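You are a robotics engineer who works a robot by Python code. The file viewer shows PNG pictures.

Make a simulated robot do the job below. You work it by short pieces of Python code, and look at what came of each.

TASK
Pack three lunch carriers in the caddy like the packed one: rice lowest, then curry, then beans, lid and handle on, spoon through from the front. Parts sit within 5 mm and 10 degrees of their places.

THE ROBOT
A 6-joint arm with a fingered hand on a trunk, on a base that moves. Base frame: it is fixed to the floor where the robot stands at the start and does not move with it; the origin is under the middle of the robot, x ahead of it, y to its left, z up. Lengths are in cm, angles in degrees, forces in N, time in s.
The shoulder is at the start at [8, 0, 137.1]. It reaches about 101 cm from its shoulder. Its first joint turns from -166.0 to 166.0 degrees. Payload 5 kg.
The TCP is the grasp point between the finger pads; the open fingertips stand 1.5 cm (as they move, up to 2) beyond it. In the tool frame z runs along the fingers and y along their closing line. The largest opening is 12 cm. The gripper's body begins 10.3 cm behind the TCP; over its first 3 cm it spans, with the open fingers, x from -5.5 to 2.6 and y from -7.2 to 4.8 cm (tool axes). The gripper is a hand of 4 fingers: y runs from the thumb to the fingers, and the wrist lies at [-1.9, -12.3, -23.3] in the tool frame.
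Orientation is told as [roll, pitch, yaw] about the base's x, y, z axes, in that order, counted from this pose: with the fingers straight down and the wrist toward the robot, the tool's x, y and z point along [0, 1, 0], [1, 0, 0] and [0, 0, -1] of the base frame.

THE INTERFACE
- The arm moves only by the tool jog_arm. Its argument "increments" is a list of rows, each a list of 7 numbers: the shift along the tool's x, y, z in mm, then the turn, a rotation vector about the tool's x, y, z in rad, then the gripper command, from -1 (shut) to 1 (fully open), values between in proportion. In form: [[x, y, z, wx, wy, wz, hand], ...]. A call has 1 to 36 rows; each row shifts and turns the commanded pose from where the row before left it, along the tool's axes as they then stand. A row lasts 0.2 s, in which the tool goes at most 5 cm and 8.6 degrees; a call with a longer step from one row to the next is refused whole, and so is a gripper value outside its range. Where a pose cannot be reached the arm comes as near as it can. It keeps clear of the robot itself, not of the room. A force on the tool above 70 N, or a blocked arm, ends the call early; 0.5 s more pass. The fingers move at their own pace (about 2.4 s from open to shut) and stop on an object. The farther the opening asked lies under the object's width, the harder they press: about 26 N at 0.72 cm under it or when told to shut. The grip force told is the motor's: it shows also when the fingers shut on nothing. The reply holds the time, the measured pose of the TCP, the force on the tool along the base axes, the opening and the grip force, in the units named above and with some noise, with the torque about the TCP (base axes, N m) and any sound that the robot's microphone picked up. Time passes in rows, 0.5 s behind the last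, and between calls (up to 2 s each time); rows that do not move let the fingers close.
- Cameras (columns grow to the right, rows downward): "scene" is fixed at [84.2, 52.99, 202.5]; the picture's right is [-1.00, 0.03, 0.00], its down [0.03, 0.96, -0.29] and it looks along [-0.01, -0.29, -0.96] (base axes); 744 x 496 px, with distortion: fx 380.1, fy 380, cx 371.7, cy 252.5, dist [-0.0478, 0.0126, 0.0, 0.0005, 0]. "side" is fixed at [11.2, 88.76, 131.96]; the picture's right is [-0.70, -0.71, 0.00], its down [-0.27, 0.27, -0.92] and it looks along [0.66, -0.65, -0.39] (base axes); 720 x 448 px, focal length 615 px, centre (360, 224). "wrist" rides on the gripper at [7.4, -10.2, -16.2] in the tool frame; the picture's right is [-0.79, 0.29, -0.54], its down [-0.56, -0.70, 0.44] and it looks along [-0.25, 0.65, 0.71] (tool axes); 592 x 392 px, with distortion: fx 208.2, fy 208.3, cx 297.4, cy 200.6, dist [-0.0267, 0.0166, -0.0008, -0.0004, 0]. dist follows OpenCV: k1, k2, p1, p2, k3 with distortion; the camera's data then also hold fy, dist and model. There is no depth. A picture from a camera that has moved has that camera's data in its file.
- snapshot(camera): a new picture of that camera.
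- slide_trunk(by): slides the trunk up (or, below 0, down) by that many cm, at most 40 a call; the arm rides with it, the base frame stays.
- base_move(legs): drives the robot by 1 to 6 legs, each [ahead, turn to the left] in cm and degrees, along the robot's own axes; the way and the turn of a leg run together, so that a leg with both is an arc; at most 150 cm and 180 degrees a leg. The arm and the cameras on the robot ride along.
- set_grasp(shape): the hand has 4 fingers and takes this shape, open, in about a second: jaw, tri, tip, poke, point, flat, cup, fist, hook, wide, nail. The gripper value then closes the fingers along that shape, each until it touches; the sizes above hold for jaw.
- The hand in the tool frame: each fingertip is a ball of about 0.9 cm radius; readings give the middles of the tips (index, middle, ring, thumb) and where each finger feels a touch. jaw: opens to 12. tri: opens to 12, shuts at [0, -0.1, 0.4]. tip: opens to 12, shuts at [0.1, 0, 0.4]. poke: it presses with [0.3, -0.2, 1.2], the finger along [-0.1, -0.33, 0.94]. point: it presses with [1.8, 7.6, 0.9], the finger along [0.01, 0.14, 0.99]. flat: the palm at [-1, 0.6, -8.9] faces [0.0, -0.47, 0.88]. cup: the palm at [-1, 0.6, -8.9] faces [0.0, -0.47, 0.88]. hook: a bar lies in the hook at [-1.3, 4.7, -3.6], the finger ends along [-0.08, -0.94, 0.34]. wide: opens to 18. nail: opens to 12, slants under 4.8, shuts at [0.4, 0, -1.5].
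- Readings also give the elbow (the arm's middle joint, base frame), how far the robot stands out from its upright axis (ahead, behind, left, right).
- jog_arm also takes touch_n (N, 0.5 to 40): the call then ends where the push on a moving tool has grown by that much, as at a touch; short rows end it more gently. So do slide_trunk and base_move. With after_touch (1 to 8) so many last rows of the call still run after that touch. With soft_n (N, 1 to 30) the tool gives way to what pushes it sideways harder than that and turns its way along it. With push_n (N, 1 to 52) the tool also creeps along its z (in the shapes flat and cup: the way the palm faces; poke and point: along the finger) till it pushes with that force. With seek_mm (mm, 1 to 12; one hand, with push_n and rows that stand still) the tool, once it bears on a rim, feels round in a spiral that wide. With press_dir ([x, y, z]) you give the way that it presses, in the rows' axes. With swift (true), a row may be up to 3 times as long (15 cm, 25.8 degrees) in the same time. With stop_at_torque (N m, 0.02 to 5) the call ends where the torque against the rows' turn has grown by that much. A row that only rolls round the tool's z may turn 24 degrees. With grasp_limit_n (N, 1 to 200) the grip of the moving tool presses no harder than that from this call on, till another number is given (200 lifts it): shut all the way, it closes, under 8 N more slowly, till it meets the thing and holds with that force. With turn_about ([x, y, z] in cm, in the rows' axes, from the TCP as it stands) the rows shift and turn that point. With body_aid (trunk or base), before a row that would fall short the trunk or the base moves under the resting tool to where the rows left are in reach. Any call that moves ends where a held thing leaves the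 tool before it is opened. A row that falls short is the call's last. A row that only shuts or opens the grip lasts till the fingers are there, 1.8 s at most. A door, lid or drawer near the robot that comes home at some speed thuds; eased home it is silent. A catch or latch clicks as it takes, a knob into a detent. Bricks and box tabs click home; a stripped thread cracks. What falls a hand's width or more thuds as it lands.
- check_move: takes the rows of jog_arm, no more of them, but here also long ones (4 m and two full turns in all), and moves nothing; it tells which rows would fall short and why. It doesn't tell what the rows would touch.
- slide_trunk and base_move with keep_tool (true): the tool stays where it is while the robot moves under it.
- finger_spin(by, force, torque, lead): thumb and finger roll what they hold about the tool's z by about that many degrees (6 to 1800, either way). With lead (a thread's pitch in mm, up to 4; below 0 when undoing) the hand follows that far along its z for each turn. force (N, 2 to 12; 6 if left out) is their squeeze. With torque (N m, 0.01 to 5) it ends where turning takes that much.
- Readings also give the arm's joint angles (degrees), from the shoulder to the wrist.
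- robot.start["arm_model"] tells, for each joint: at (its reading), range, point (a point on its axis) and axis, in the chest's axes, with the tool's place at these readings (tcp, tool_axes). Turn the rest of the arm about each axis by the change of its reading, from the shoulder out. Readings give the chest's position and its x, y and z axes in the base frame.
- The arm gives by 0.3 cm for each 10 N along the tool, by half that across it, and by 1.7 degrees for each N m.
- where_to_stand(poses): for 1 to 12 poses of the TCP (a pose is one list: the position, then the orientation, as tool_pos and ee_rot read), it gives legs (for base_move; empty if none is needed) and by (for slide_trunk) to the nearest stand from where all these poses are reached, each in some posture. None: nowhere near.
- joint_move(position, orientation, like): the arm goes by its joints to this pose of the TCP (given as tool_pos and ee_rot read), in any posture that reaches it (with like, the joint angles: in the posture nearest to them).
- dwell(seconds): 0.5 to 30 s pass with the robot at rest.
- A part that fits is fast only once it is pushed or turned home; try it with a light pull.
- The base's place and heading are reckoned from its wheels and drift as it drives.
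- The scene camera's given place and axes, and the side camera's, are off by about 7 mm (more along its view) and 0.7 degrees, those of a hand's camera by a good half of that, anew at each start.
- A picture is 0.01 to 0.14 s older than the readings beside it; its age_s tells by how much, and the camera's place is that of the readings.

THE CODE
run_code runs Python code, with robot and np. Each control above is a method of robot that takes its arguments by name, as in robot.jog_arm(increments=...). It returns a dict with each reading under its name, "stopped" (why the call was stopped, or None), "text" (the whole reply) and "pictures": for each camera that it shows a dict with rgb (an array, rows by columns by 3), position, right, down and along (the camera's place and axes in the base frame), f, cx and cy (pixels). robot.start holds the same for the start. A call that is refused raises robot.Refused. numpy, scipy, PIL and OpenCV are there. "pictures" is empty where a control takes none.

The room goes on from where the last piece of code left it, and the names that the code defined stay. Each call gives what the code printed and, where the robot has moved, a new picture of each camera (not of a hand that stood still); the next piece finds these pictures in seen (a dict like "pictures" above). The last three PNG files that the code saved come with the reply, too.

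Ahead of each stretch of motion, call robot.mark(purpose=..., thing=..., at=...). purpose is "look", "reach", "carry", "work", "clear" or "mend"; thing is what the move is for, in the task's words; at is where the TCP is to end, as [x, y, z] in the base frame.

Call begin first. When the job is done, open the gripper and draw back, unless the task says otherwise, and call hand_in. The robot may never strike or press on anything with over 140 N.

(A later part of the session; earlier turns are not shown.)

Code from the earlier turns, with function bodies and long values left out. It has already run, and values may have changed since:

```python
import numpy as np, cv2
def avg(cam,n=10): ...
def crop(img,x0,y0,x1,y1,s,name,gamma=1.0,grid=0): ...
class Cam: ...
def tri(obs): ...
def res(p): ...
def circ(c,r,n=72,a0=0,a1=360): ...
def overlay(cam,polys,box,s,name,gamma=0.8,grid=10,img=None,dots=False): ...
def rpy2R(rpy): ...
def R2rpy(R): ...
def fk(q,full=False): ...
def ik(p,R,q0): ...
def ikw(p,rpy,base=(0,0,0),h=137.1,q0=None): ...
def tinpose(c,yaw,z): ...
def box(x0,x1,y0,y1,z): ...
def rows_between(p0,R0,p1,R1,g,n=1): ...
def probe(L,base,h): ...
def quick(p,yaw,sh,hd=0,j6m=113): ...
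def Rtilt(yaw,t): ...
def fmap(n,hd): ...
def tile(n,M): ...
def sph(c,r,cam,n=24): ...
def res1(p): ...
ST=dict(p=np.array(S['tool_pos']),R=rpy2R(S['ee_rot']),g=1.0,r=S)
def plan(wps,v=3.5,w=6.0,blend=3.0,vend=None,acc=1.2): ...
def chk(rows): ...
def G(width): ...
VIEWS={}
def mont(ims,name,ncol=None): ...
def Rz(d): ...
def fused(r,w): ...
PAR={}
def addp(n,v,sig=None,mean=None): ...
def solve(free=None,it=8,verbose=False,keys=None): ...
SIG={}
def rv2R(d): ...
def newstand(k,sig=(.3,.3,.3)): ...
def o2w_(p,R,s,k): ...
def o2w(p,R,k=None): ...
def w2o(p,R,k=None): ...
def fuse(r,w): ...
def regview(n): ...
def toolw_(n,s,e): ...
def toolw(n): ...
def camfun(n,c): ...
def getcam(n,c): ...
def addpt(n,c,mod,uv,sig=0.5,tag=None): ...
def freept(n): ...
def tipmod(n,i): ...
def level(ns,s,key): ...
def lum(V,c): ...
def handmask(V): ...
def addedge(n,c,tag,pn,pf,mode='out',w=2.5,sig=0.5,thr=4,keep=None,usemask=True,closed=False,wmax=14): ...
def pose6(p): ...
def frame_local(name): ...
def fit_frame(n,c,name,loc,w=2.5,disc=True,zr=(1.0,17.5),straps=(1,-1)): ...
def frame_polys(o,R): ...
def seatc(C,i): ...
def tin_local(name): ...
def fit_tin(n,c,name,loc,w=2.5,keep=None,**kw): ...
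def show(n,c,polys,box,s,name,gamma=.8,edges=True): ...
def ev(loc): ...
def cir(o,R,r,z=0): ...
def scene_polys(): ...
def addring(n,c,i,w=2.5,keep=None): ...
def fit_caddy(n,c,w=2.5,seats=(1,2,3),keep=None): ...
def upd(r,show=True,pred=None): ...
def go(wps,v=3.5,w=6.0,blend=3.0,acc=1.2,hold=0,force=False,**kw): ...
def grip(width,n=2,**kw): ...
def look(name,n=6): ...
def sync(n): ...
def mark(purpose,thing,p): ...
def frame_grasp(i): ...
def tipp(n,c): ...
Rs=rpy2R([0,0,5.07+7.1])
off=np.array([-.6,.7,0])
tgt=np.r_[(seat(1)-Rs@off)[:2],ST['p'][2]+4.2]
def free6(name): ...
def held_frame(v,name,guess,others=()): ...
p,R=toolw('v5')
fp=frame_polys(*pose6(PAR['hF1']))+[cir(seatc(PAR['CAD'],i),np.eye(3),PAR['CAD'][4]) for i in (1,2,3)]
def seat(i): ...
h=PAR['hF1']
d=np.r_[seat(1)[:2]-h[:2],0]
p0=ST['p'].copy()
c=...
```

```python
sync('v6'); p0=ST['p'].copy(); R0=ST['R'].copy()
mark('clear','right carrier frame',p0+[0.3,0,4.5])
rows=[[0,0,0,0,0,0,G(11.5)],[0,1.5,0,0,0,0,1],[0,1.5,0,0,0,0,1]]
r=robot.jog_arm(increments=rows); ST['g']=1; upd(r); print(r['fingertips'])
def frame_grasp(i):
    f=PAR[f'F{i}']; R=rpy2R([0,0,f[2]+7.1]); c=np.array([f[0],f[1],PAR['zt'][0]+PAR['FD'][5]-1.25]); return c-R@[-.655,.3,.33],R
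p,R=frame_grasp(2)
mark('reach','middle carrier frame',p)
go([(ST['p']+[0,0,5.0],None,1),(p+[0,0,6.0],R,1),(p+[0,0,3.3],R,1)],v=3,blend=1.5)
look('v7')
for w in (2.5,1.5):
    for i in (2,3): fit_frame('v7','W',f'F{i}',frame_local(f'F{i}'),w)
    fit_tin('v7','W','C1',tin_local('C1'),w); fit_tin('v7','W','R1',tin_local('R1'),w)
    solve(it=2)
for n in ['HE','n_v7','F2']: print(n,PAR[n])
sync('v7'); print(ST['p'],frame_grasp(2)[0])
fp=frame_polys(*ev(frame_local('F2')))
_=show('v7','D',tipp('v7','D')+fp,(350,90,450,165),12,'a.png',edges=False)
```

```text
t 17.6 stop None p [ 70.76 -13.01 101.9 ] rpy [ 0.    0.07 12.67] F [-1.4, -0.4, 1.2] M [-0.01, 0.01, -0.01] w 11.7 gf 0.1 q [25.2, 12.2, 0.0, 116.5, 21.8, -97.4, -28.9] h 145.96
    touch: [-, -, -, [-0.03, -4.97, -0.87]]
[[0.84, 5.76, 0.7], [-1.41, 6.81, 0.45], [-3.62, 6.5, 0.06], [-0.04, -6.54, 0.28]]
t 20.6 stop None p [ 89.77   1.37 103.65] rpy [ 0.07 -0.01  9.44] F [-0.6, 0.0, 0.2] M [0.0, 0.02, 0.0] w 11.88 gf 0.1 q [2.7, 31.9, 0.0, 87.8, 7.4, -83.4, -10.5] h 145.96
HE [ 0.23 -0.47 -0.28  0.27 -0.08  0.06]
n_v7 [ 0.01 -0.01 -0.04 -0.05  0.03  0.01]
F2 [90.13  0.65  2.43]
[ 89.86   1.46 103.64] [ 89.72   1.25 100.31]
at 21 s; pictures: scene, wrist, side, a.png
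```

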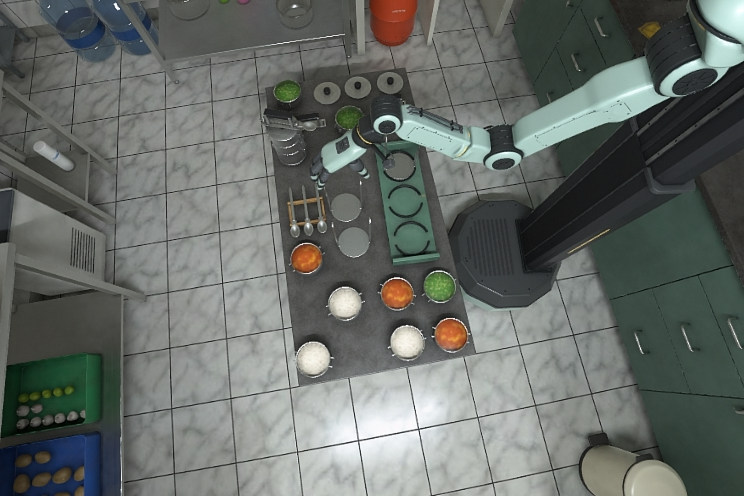

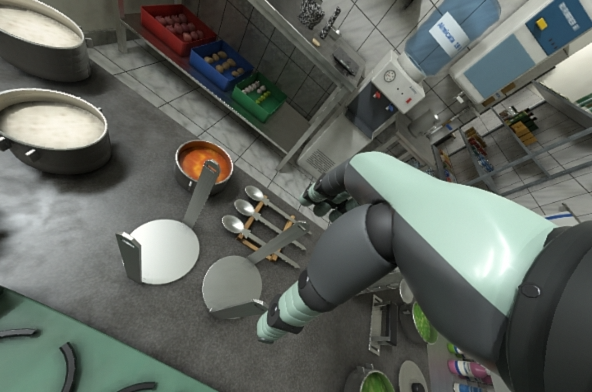

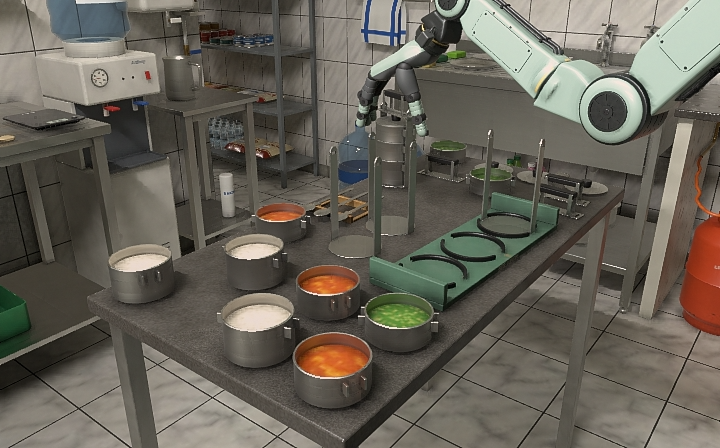

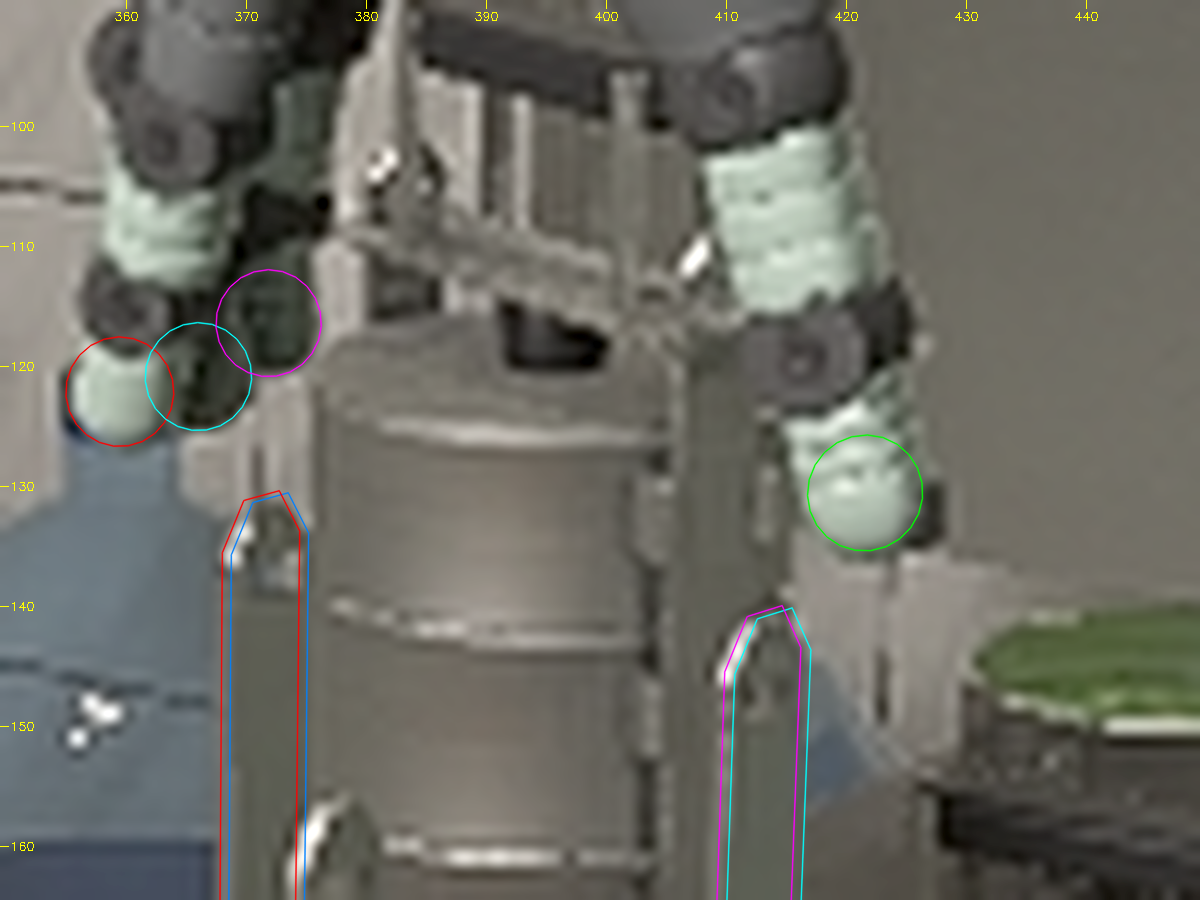

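```python
def frame_grasp(i):
    f=PAR[f'F{i}']; R=rpy2R([0,0,f[2]+7.1]); c=np.array([f[0],f[1],PAR['zt'][0]+PAR['FD'][5]-1.2]); return c-R@[-.655,.35,.33],R
def pick_frame(i,thing):
    p,R=frame_grasp(i)
    r=go([(p+[0,0,2.2],R,1),(p,R,1)],v=1.0,blend=.5,touch_n=3)
    assert r['stopped'] is None
    r=grip(10.45,2,grasp_limit_n=14); assert r['gripper_force']>8 and r['gripper_width']>10.7
    Rs=rpy2R([0,0,5.0+7.1]); tgt=np.r_[(seat(i)-Rs@[-.72,.6,0])[:2],ST['p'][2]+4.2]
    mark('carry',thing,np.r_[tgt[:2],ST['p'][2]+1.5])
    go([(ST['p']+[0,0,4.2],None,None),(tgt,Rs,None)],v=2.5,blend=1.5,acc=.7,hold=2)
pick_frame(2,'middle carrier frame')
look('v8'); p,R=toolw('v8'); c=p+R@[-.7,.5,0]
held_frame('v8','hF2',[c[0],c[1],81.65+4.15,0,0,5.0],(3,))
print(seat(2))
fp=frame_polys(*pose6(PAR['hF2']))+[cir(seatc(PAR['CAD'],i),np.eye(3),PAR['CAD'][4]) for i in (1,2,3)]
show('v8','D',fp,(420,110,560,275),7,'a.png'); _=show('v8','W',fp,(100,180,340,380),5,'c.png')
```

```text
t 22.3 stop None p [ 89.63   0.98 100.2 ] rpy [ 0.1  -0.03  9.4 ] F [-0.6, 0.6, 0.0] M [0.04, 0.02, 0.02] w 11.88 gf 0.1 q [3.1, 29.8, 0.0, 85.4, 7.7, -79.0, -11.5] h 145.96
t 23.8 stop None p [ 89.65   0.98 100.25] rpy [ 0.07 -0.15  9.42] F [0.1, -0.3, -0.3] M [-0.01, -0.17, -0.03] w 10.84 gf 14.3 q [3.1, 29.8, 0.0, 85.5, 7.7, -78.8, -11.5] h 145.95
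    mean force: [-0.11, 0.05, 0.37] | touch: [-, [-1.59, 6.1, 0.57], -, [0.15, -4.85, -0.8]]
   tips [[0.66, 4.94, 0.7], [-1.53, 6.79, 0.4], [-3.45, 5.82, -0.09], [0.11, -5.68, 0.52]]
t 27.5 stop None p [ 69.28   0.4  104.5 ] rpy [ 0.13  0.14 12.02] F [-0.5, 0.1, -1.2] M [0.02, 0.02, 0.03] w 10.88 gf 13.3 q [6.6, 8.2, 0.0, 127.6, 11.3, -100.3, -12.8] h 145.96
    mean force: [-0.29, -0.12, -1.55] | touch: [-, [-1.4, 6.04, 0.57], -, [0.12, -4.93, -0.89]]
hF2 [69.56 -0.33 85.77 -1.22  0.51  4.5 ] [0.1  0.1  0.1  0.22 0.23 0.23] n [ 0.05 -0.01 -0.01 -0.03 -0.04  0.04]
[70.08 -0.16 83.58]
at 28 s; pictures: scene, wrist, side, a.png, c.png
```

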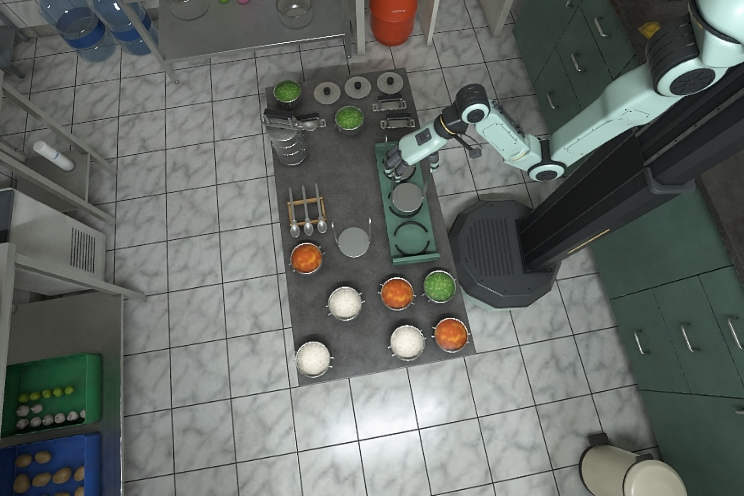

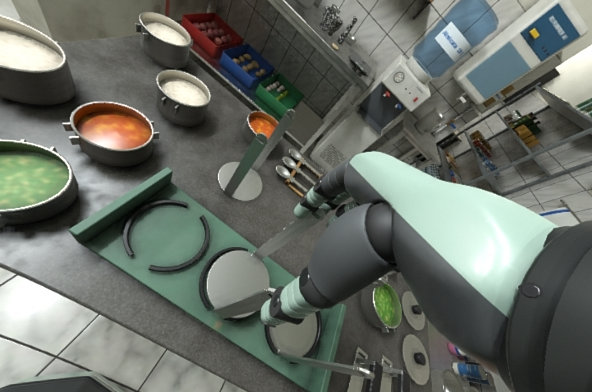

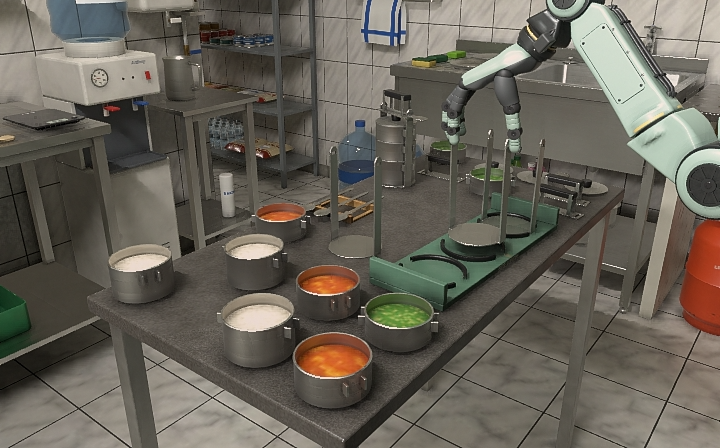

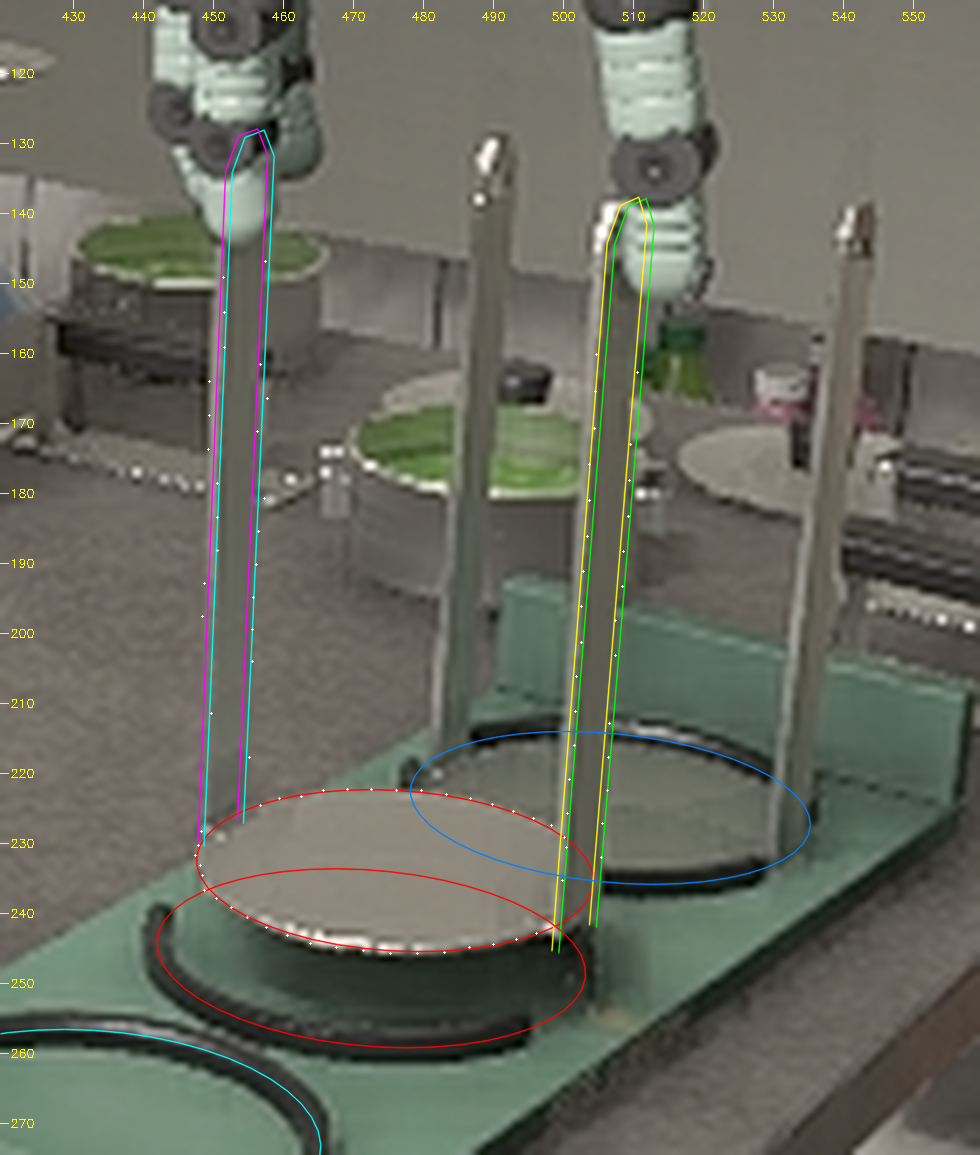

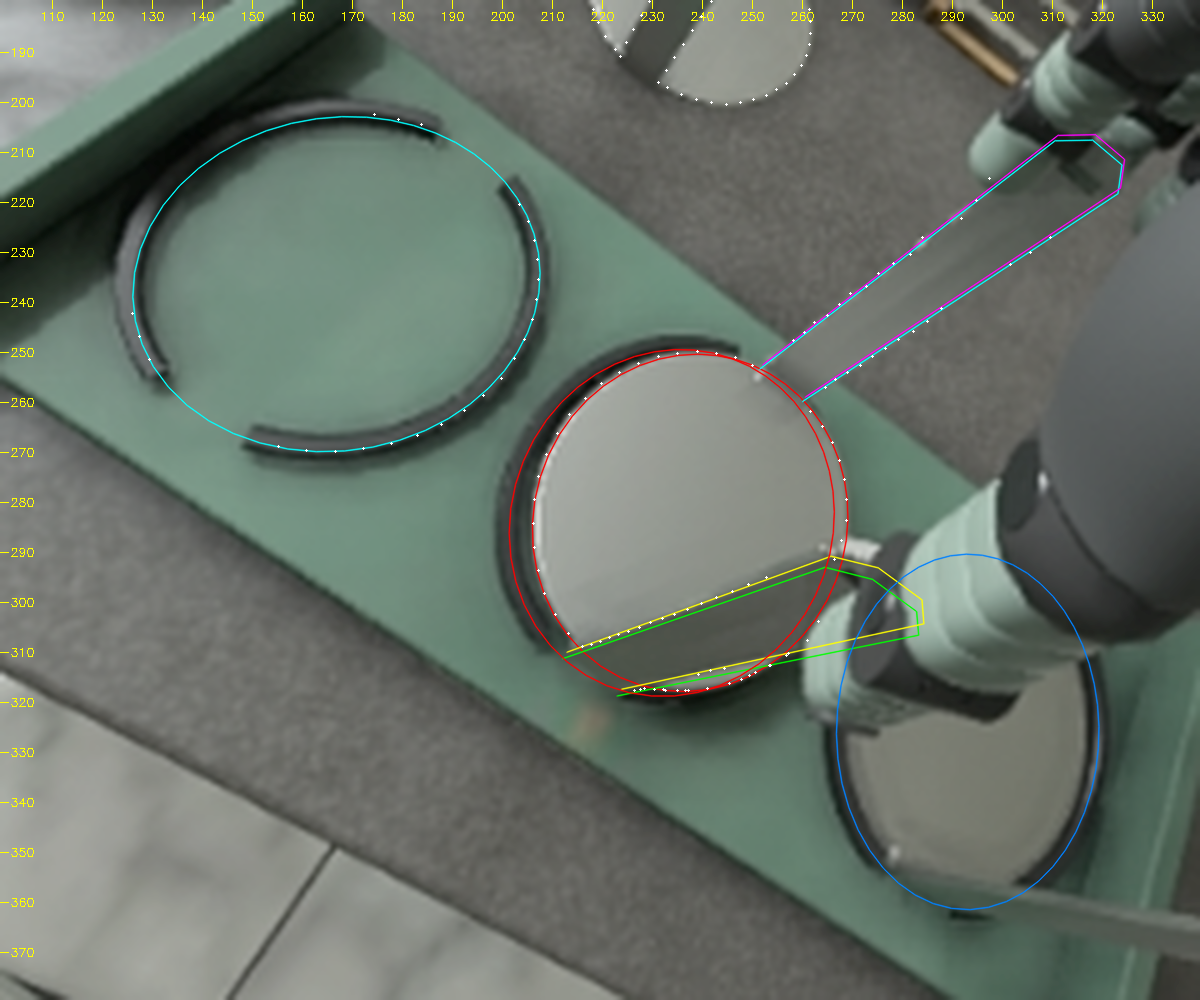

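```python
def set_frame(v,hn,i):
    sync(v); h=PAR[hn]; o,Rf=pose6(h); p0,R0=ST['p'].copy(),ST['R'].copy()
    dR=Rz(5.03-h[5])@rv2R([-.5*h[3],-.5*h[4],0]); R1=dR@R0
    P=lambda z:np.r_[seat(i)[:2],z]+dR@(p0-o)
    r=go([(P(84.7),R1,None),(P(82.7),R1,None)],v=.35,blend=.3,touch_n=2.0)
    print('bottom z',h[2]+ST['p'][2]-p0[2]); return r
set_frame('v8','hF2',2)
look('v9')
mont([crop(VIEWS['v9']['D'].img,430,210,530,270,9,None),crop(VIEWS['v9']['W'].img,180,230,300,340,6,None)],'a.png',1)
```

```text
t 30.2 stop stopped in row 10: the force on the tool changed by as much as was asked; the commanded pose now lies on the row's line, as far along as the tool got p [ 69.73   0.47 101.89] rpy [ 0.62 -0.28 12.82] F [0.4, -0.5, -1.5] M [0.04, -0.01, -0.01] w 10.7 gf 11.5 q [7.1, 6.1, 0.0, 124.5, 12.4, -95.0, -14.6] h 145.95
    touch: [-, [-1.45, 5.88, 0.51], -, [-0.03, -5.06, -0.4]] | stopped in row 10: the force on the tool changed by as much as was asked; the commanded pose now lies on the row's line, as far along as the tool got
bottom z 83.11016559858513
at 30 s; pictures: scene, wrist, side, a.png
```

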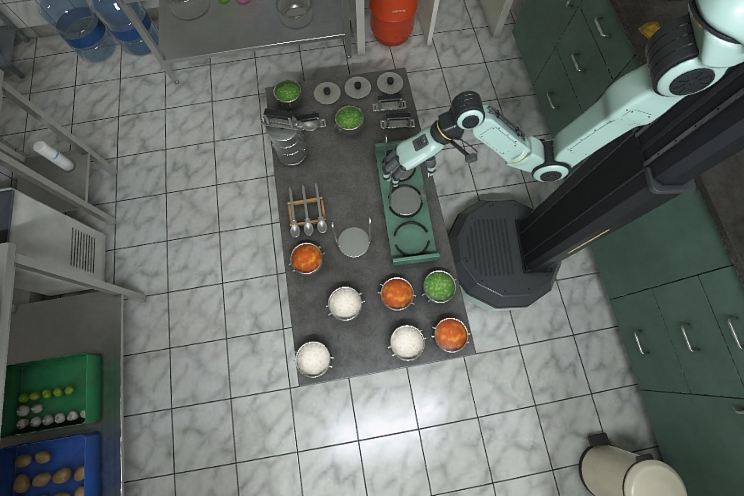

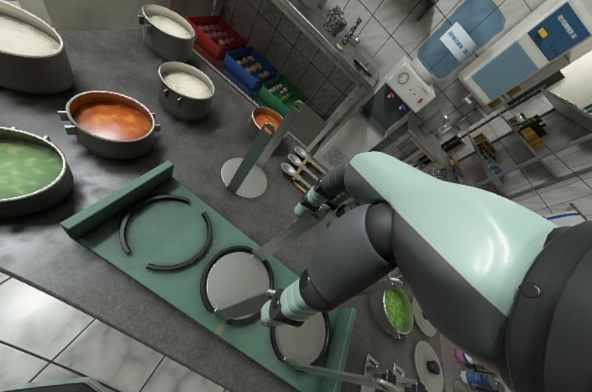

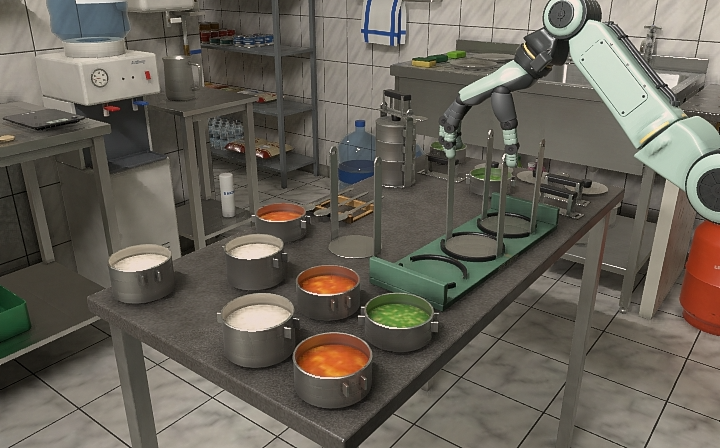

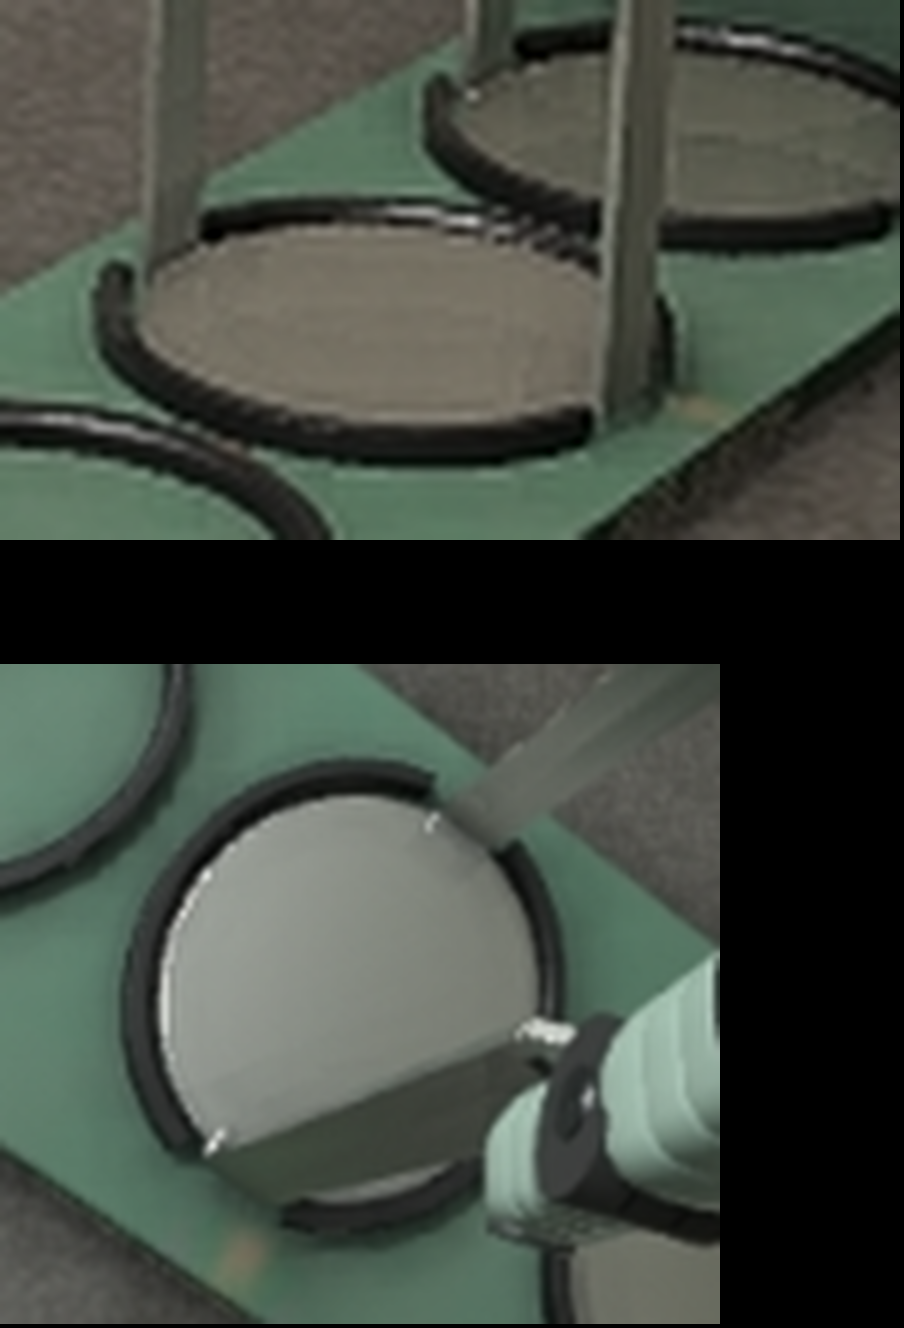

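```python
def release_frame(thing):
    mark('clear',thing,ST['p']+[0,0,5])
    r=robot.jog_arm(increments=[[0,0,0,0,0,0,1]]*2); ST['g']=1; upd(r); print(r['fingertips'])
release_frame('middle carrier frame')
p,R=frame_grasp(3)
mark('reach','left carrier frame',p)
go([(ST['p']+[0,0,5.0],None,1),(p+[0,0,6.0],R,1),(p+[0,0,3.3],R,1)],v=3,blend=1.5)
look('v10')
for w in (2.5,1.5):
    fit_frame('v10','W','F3',frame_local('F3'),w)
    for n in ('C1','R1','C2'): fit_tin('v10','W',n,tin_local(n),w)
    solve(it=2)
for n in ['HE','n_v10','F3']: print(n,PAR[n])
sync('v10'); print(ST['p'],frame_grasp(3)[0])
fp=frame_polys(*ev(frame_local('F3')))
_=show('v10','D',tipp('v10','D')+fp,(310,100,410,175),12,'a.png',edges=False)
```

```text
t 31.9 stop None p [ 69.74   0.47 101.95] rpy [ 0.61 -0.29 12.83] F [-0.1, 0.2, 0.1] M [0.03, 0.0, -0.01] w 11.93 gf 0.1 q [7.1, 6.2, 0.0, 124.5, 12.4, -95.1, -14.6] h 145.96
    mean force: [-0.17, -0.15, -0.41]
[[0.7, 6.78, 0.4], [-1.48, 6.83, 0.48], [-3.63, 6.9, 0.04], [-0.01, -7.0, 0.17]]
t 35.0 stop None p [ 87.44  13.79 103.59] rpy [ 0.05 -0.04 12.38] F [0.5, 0.1, -0.7] M [-0.03, -0.03, 0.0] w 11.94 gf 0.0 q [-9.6, 29.9, 0.0, 91.2, 1.8, -84.0, -2.3] h 145.96
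HE [ 0.24 -0.48 -0.3   0.27 -0.08  0.03]
n_v10 [ 0.03 -0.01  0.    0.02  0.03 -0.01]
F3 [87.85 13.21  5.28]
[ 87.55  13.79 103.52] [ 87.36  13.77 100.36]
at 35 s; pictures: scene, wrist, side, a.png
```

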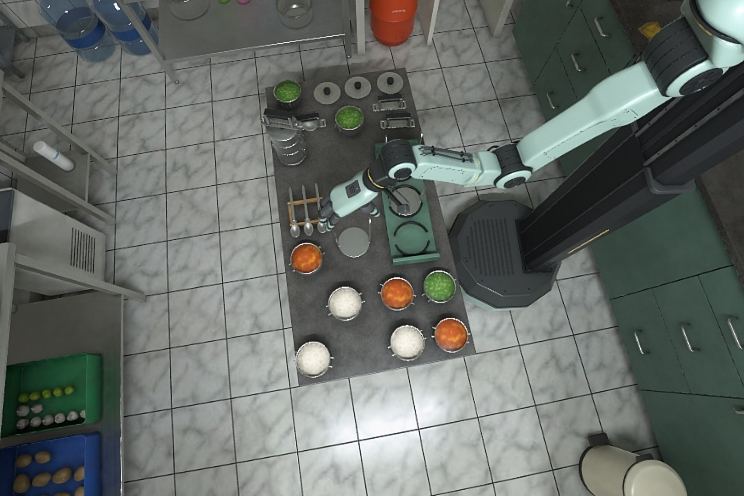

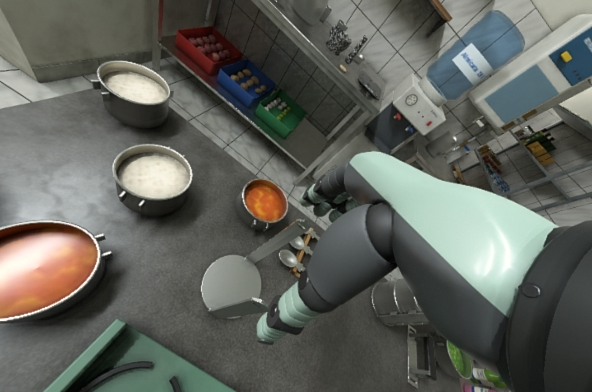

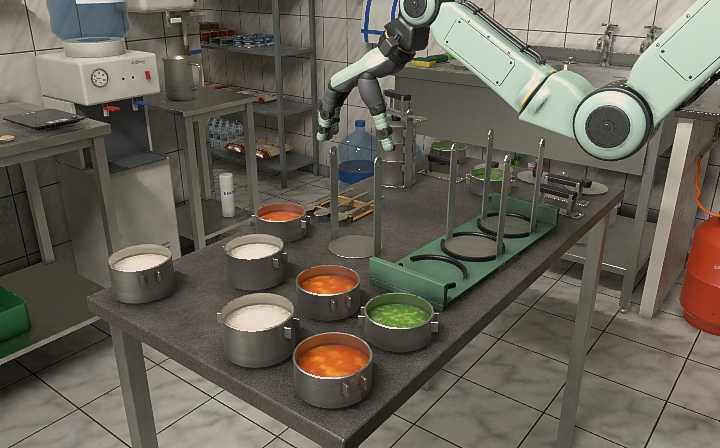

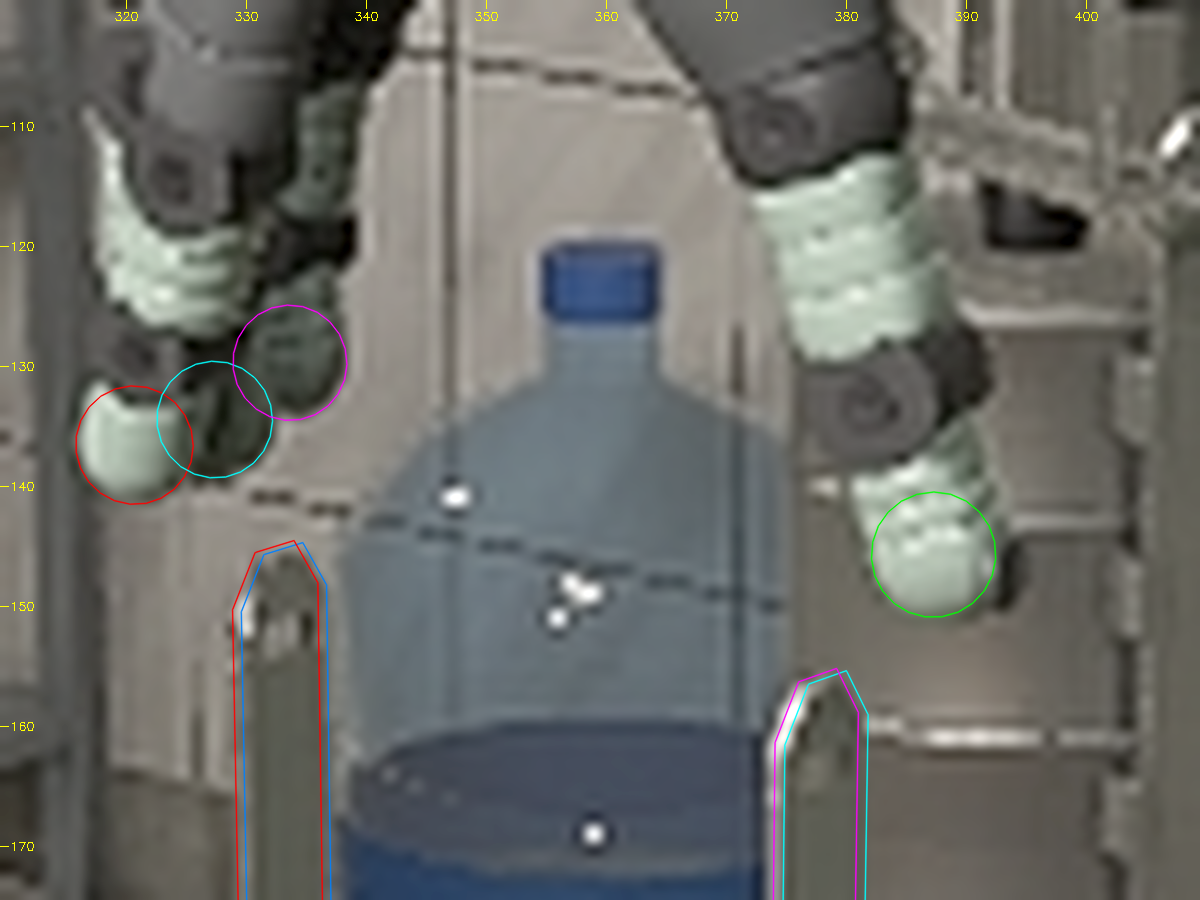

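```python
pick_frame(3,'left carrier frame')
look('v11'); p,R=toolw('v11'); c=p+R@[-.7,.4,0]
held_frame('v11','hF3',[c[0],c[1],81.65+4.15,0,0,5.0],())
print(seat(3))
fp=frame_polys(*pose6(PAR['hF3']))+[cir(seatc(PAR['CAD'],i),np.eye(3),PAR['CAD'][4]) for i in (1,2,3)]
show('v11','D',fp,(380,130,520,300),7,'a.png'); _=show('v11','W',fp,(100,180,340,380),5,'c.png')
```

```text
t 36.6 stop None p [ 87.32  13.72 100.31] rpy [-0.17  0.04 12.38] F [-0.8, -0.1, -0.2] M [-0.01, 0.0, 0.01] w 11.94 gf 0.1 q [-9.7, 27.9, 0.0, 88.8, 1.3, -79.8, -2.6] h 145.96
t 37.9 stop None p [ 87.31  13.71 100.31] rpy [-0.3   0.04 12.39] F [0.6, 0.2, 0.8] M [0.02, 0.02, -0.02] w 10.97 gf 0.0 q [-9.7, 27.9, 0.0, 88.8, 1.3, -79.8, -2.6] h 145.96
    mean force: [0.07, -0.13, -0.06] | touch: [-, [-1.3, 5.85, 0.76], -, -]
   tips [[0.73, 6.06, 0.58], [-1.38, 6.69, 0.55], [-3.47, 6.21, 0.0], [-0.04, -6.18, 0.39]]
Traceback (most recent call last):
  File "code31", line 2, in <module>
    pick_frame(3,'left carrier frame')
    ~~~~~~~~~~^^^^^^^^^^^^^^^^^^^^^^^^
  File "code28", line 8, in pick_frame
    r=grip(10.45,2,grasp_limit_n=14); assert r['gripper_force']>8 and r['gripper_width']>10.7
                                             ^^^^^^^^^^^^^^^^^^^^^^^^^^^^^^^^^^^^^^^^^^^^^^^^
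AssertionError
at 38 s; pictures: scene, wrist, side
```

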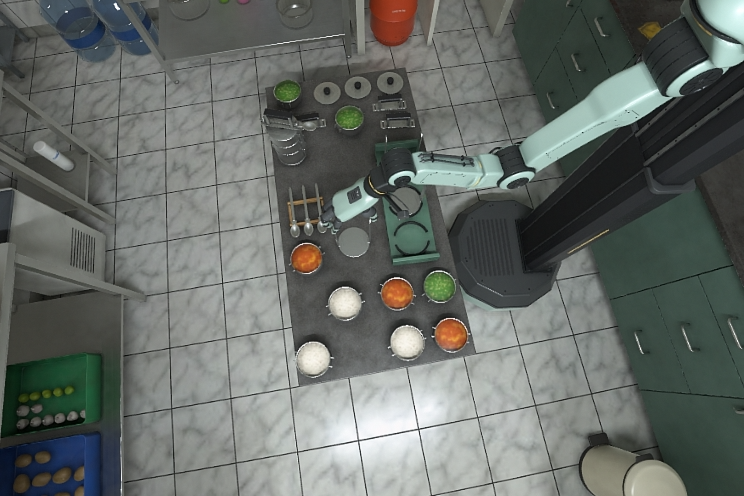

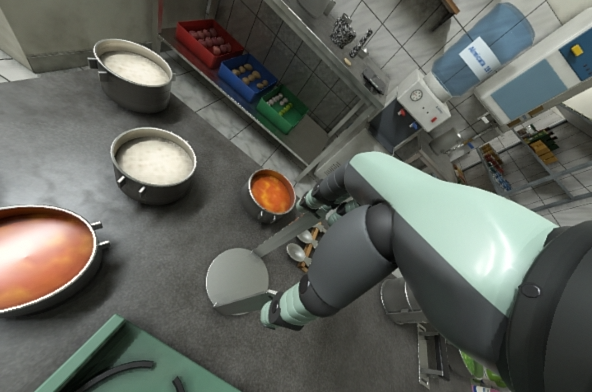

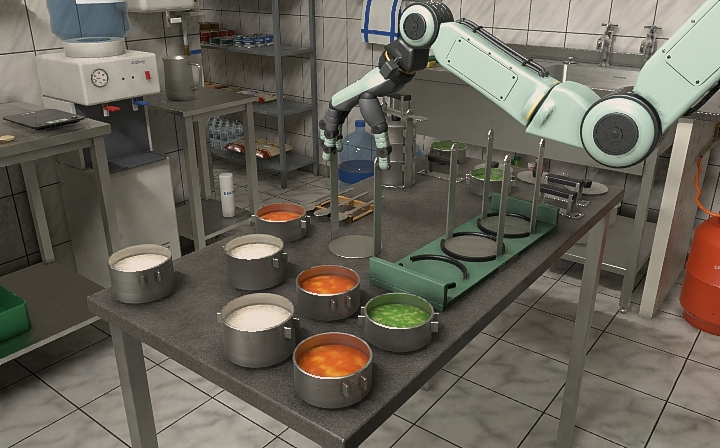

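```python
r=grip(10.3,2,grasp_limit_n=14)
```

```text
t 38.8 stop None p [ 87.28  13.7  100.35] rpy [-0.37  0.05 12.41] F [-0.5, 0.3, 1.1] M [0.0, 0.04, -0.03] w 11.0 gf 14.2 q [-9.7, 27.9, 0.0, 88.9, 1.3, -79.9, -2.6] h 145.96
    mean force: [0.11, 0.09, 0.25] | touch: [-, [-1.36, 6.18, 0.51], -, [-0.13, -4.8, 0.17]]
   tips [[0.76, 5.76, 0.73], [-1.41, 6.81, 0.47], [-3.47, 6.21, 0.0], [-0.05, -5.66, 0.5]]
at 39 s; pictures: scene, wrist, side
```

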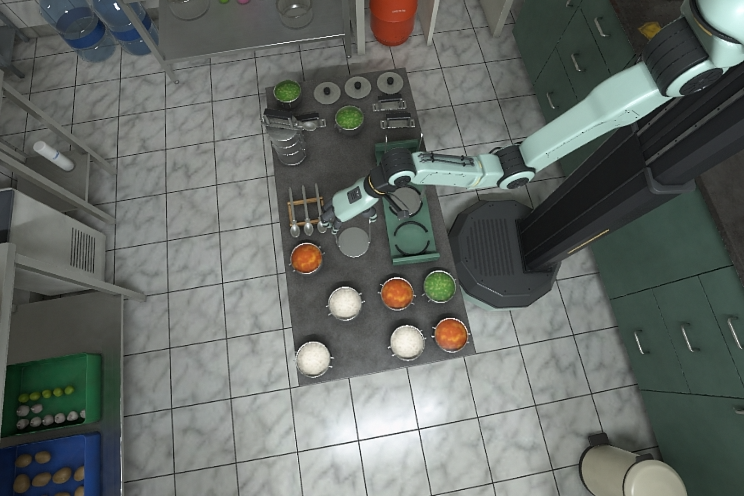

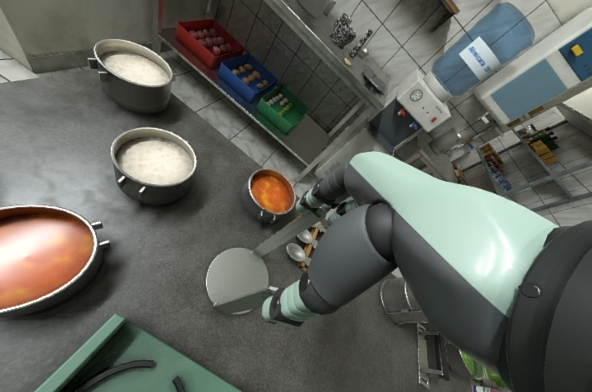

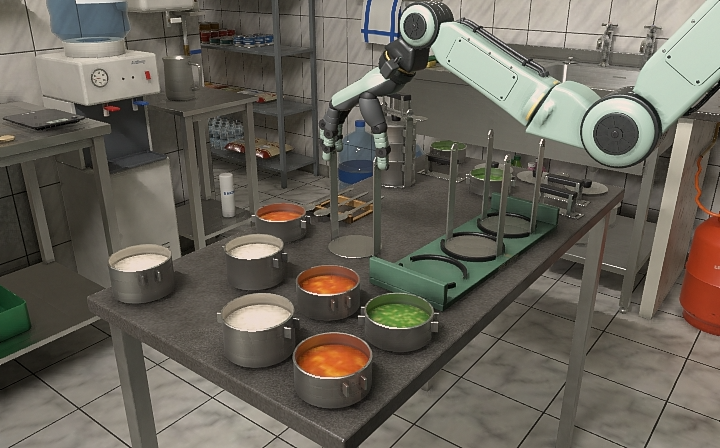

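```python
Rs=rpy2R([0,0,5.0+7.1]); tgt=np.r_[(seat(3)-Rs@[-.72,.5,0])[:2],ST['p'][2]+4.2]
mark('carry','left carrier frame',np.r_[tgt[:2],ST['p'][2]+1.5])
go([(ST['p']+[0,0,4.2],None,None),(tgt,Rs,None)],v=2.5,blend=1.5,acc=.7,hold=2)
look('v11'); p,R=toolw('v11'); c=p+R@[-.7,.4,0]
held_frame('v11','hF3',[c[0],c[1],81.65+4.15,0,0,5.0],())
print(seat(3))
fp=frame_polys(*pose6(PAR['hF3']))+[cir(seatc(PAR['CAD'],i),np.eye(3),PAR['CAD'][4]) for i in (1,2,3)]
show('v11','D',fp,(380,130,520,300),7,'a.png'); _=show('v11','W',fp,(100,180,340,380),5,'c.png')
```

```text
t 42.2 stop None p [ 68.21  13.86 104.57] rpy [ 0.16  0.12 11.96] F [0.4, 0.2, -1.6] M [0.0, 0.0, 0.0] w 11.12 gf 14.3 q [-14.9, 8.1, 0.0, 127.9, -1.6, -99.2, 2.5] h 145.96
    mean force: [0.11, 0.18, -1.06] | touch: [-, [-1.4, 6.29, 0.47], -, [-0.19, -4.73, 0.18]]
hF3 [68.98 13.15 85.8  -1.32 -0.77  4.14] [0.11 0.11 0.1  0.22 0.24 0.23] n [-0.03 -0.01 -0.01  0.01  0.    0.01]
[68.88 13.27 83.59]
at 42 s; pictures: scene, wrist, side, a.png, c.png
```

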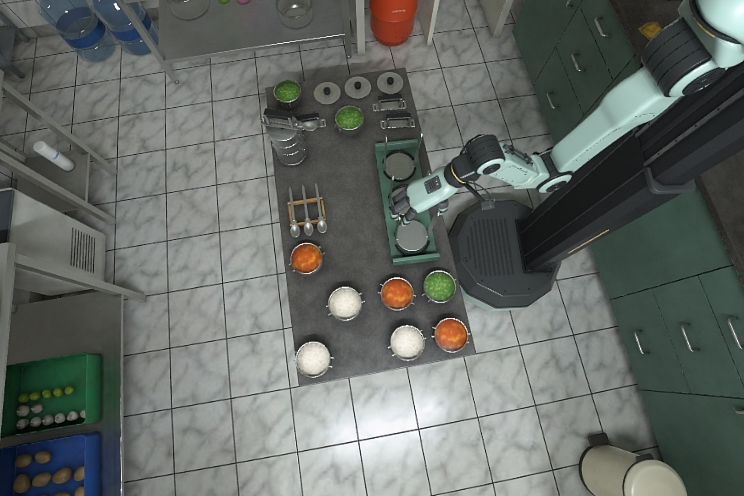

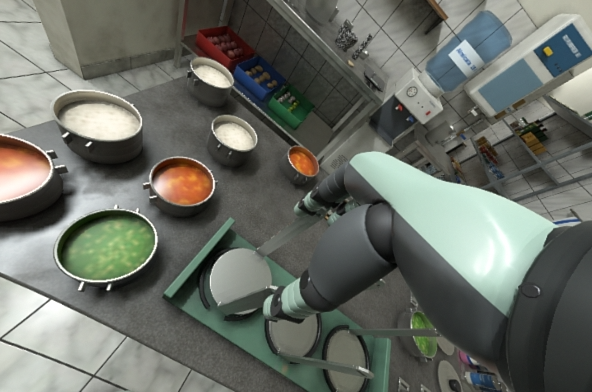

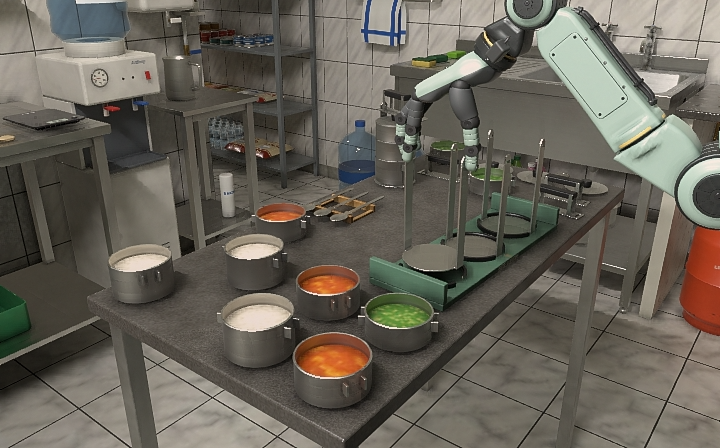

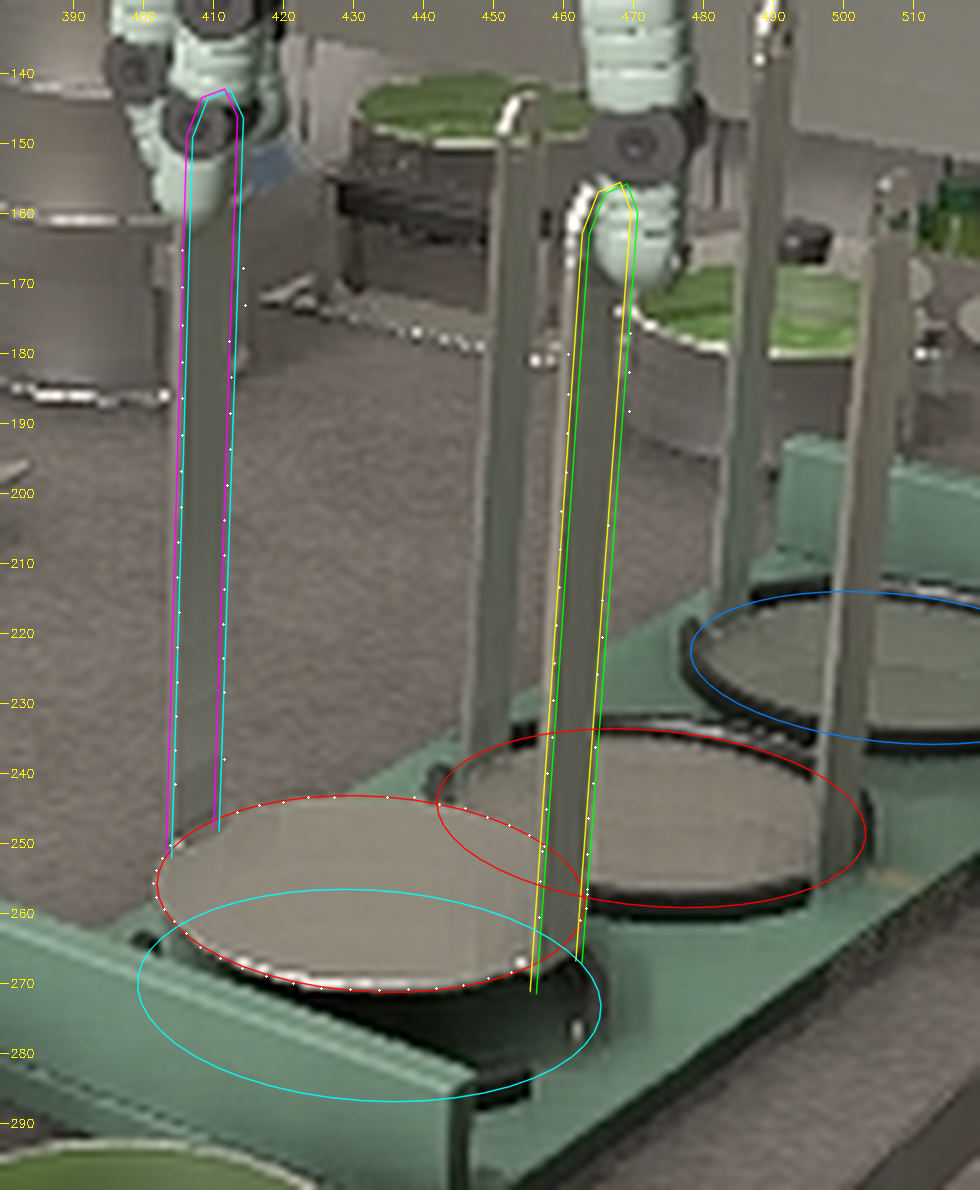

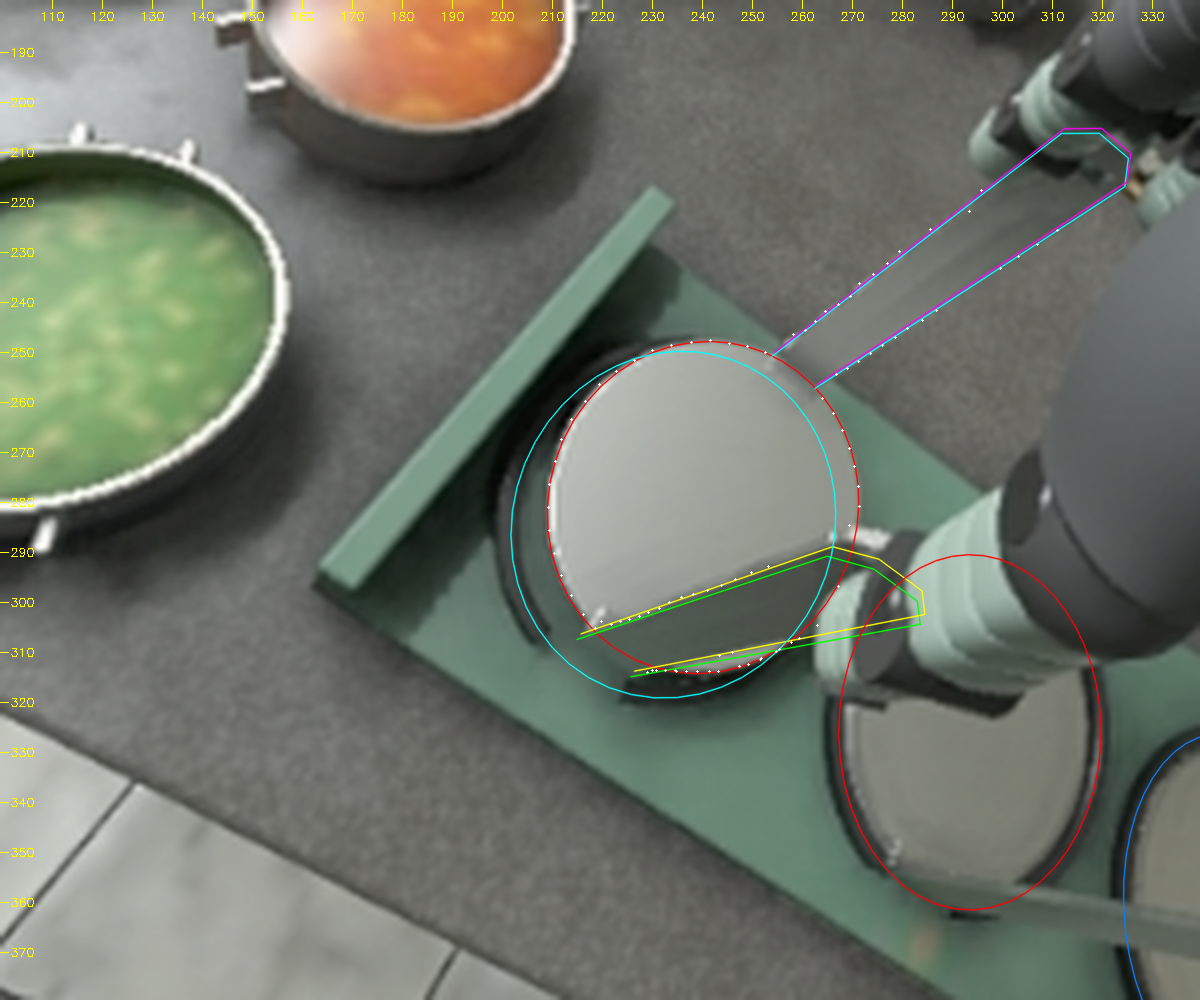

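```python
PAR['hF3'][3]*=.5
set_frame('v11','hF3',3)
look('v12')
mont([crop(VIEWS['v12']['D'].img,385,235,485,300,9,None),crop(VIEWS['v12']['W'].img,180,230,300,340,6,None)],'a.png',1)
```

```text
t 44.7 stop stopped in row 9: the force on the tool changed by as much as was asked; the commanded pose now lies on the row's line, as far along as the tool got p [ 68.24  13.98 101.88] rpy [ 0.36  0.36 12.84] F [0.0, 0.0, -1.5] M [-0.03, 0.08, -0.04] w 11.12 gf 14.1 q [-14.7, 5.8, 0.0, 125.2, -0.8, -94.4, 1.7] h 145.95
    touch: [-, [-1.47, 6.28, 0.45], -, [-0.17, -4.71, 0.14]] | stopped in row 9: the force on the tool changed by as much as was asked; the commanded pose now lies on the row's line, as far along as the tool got
bottom z 83.10717241701016
at 45 s; pictures: scene, wrist, side, a.png
```

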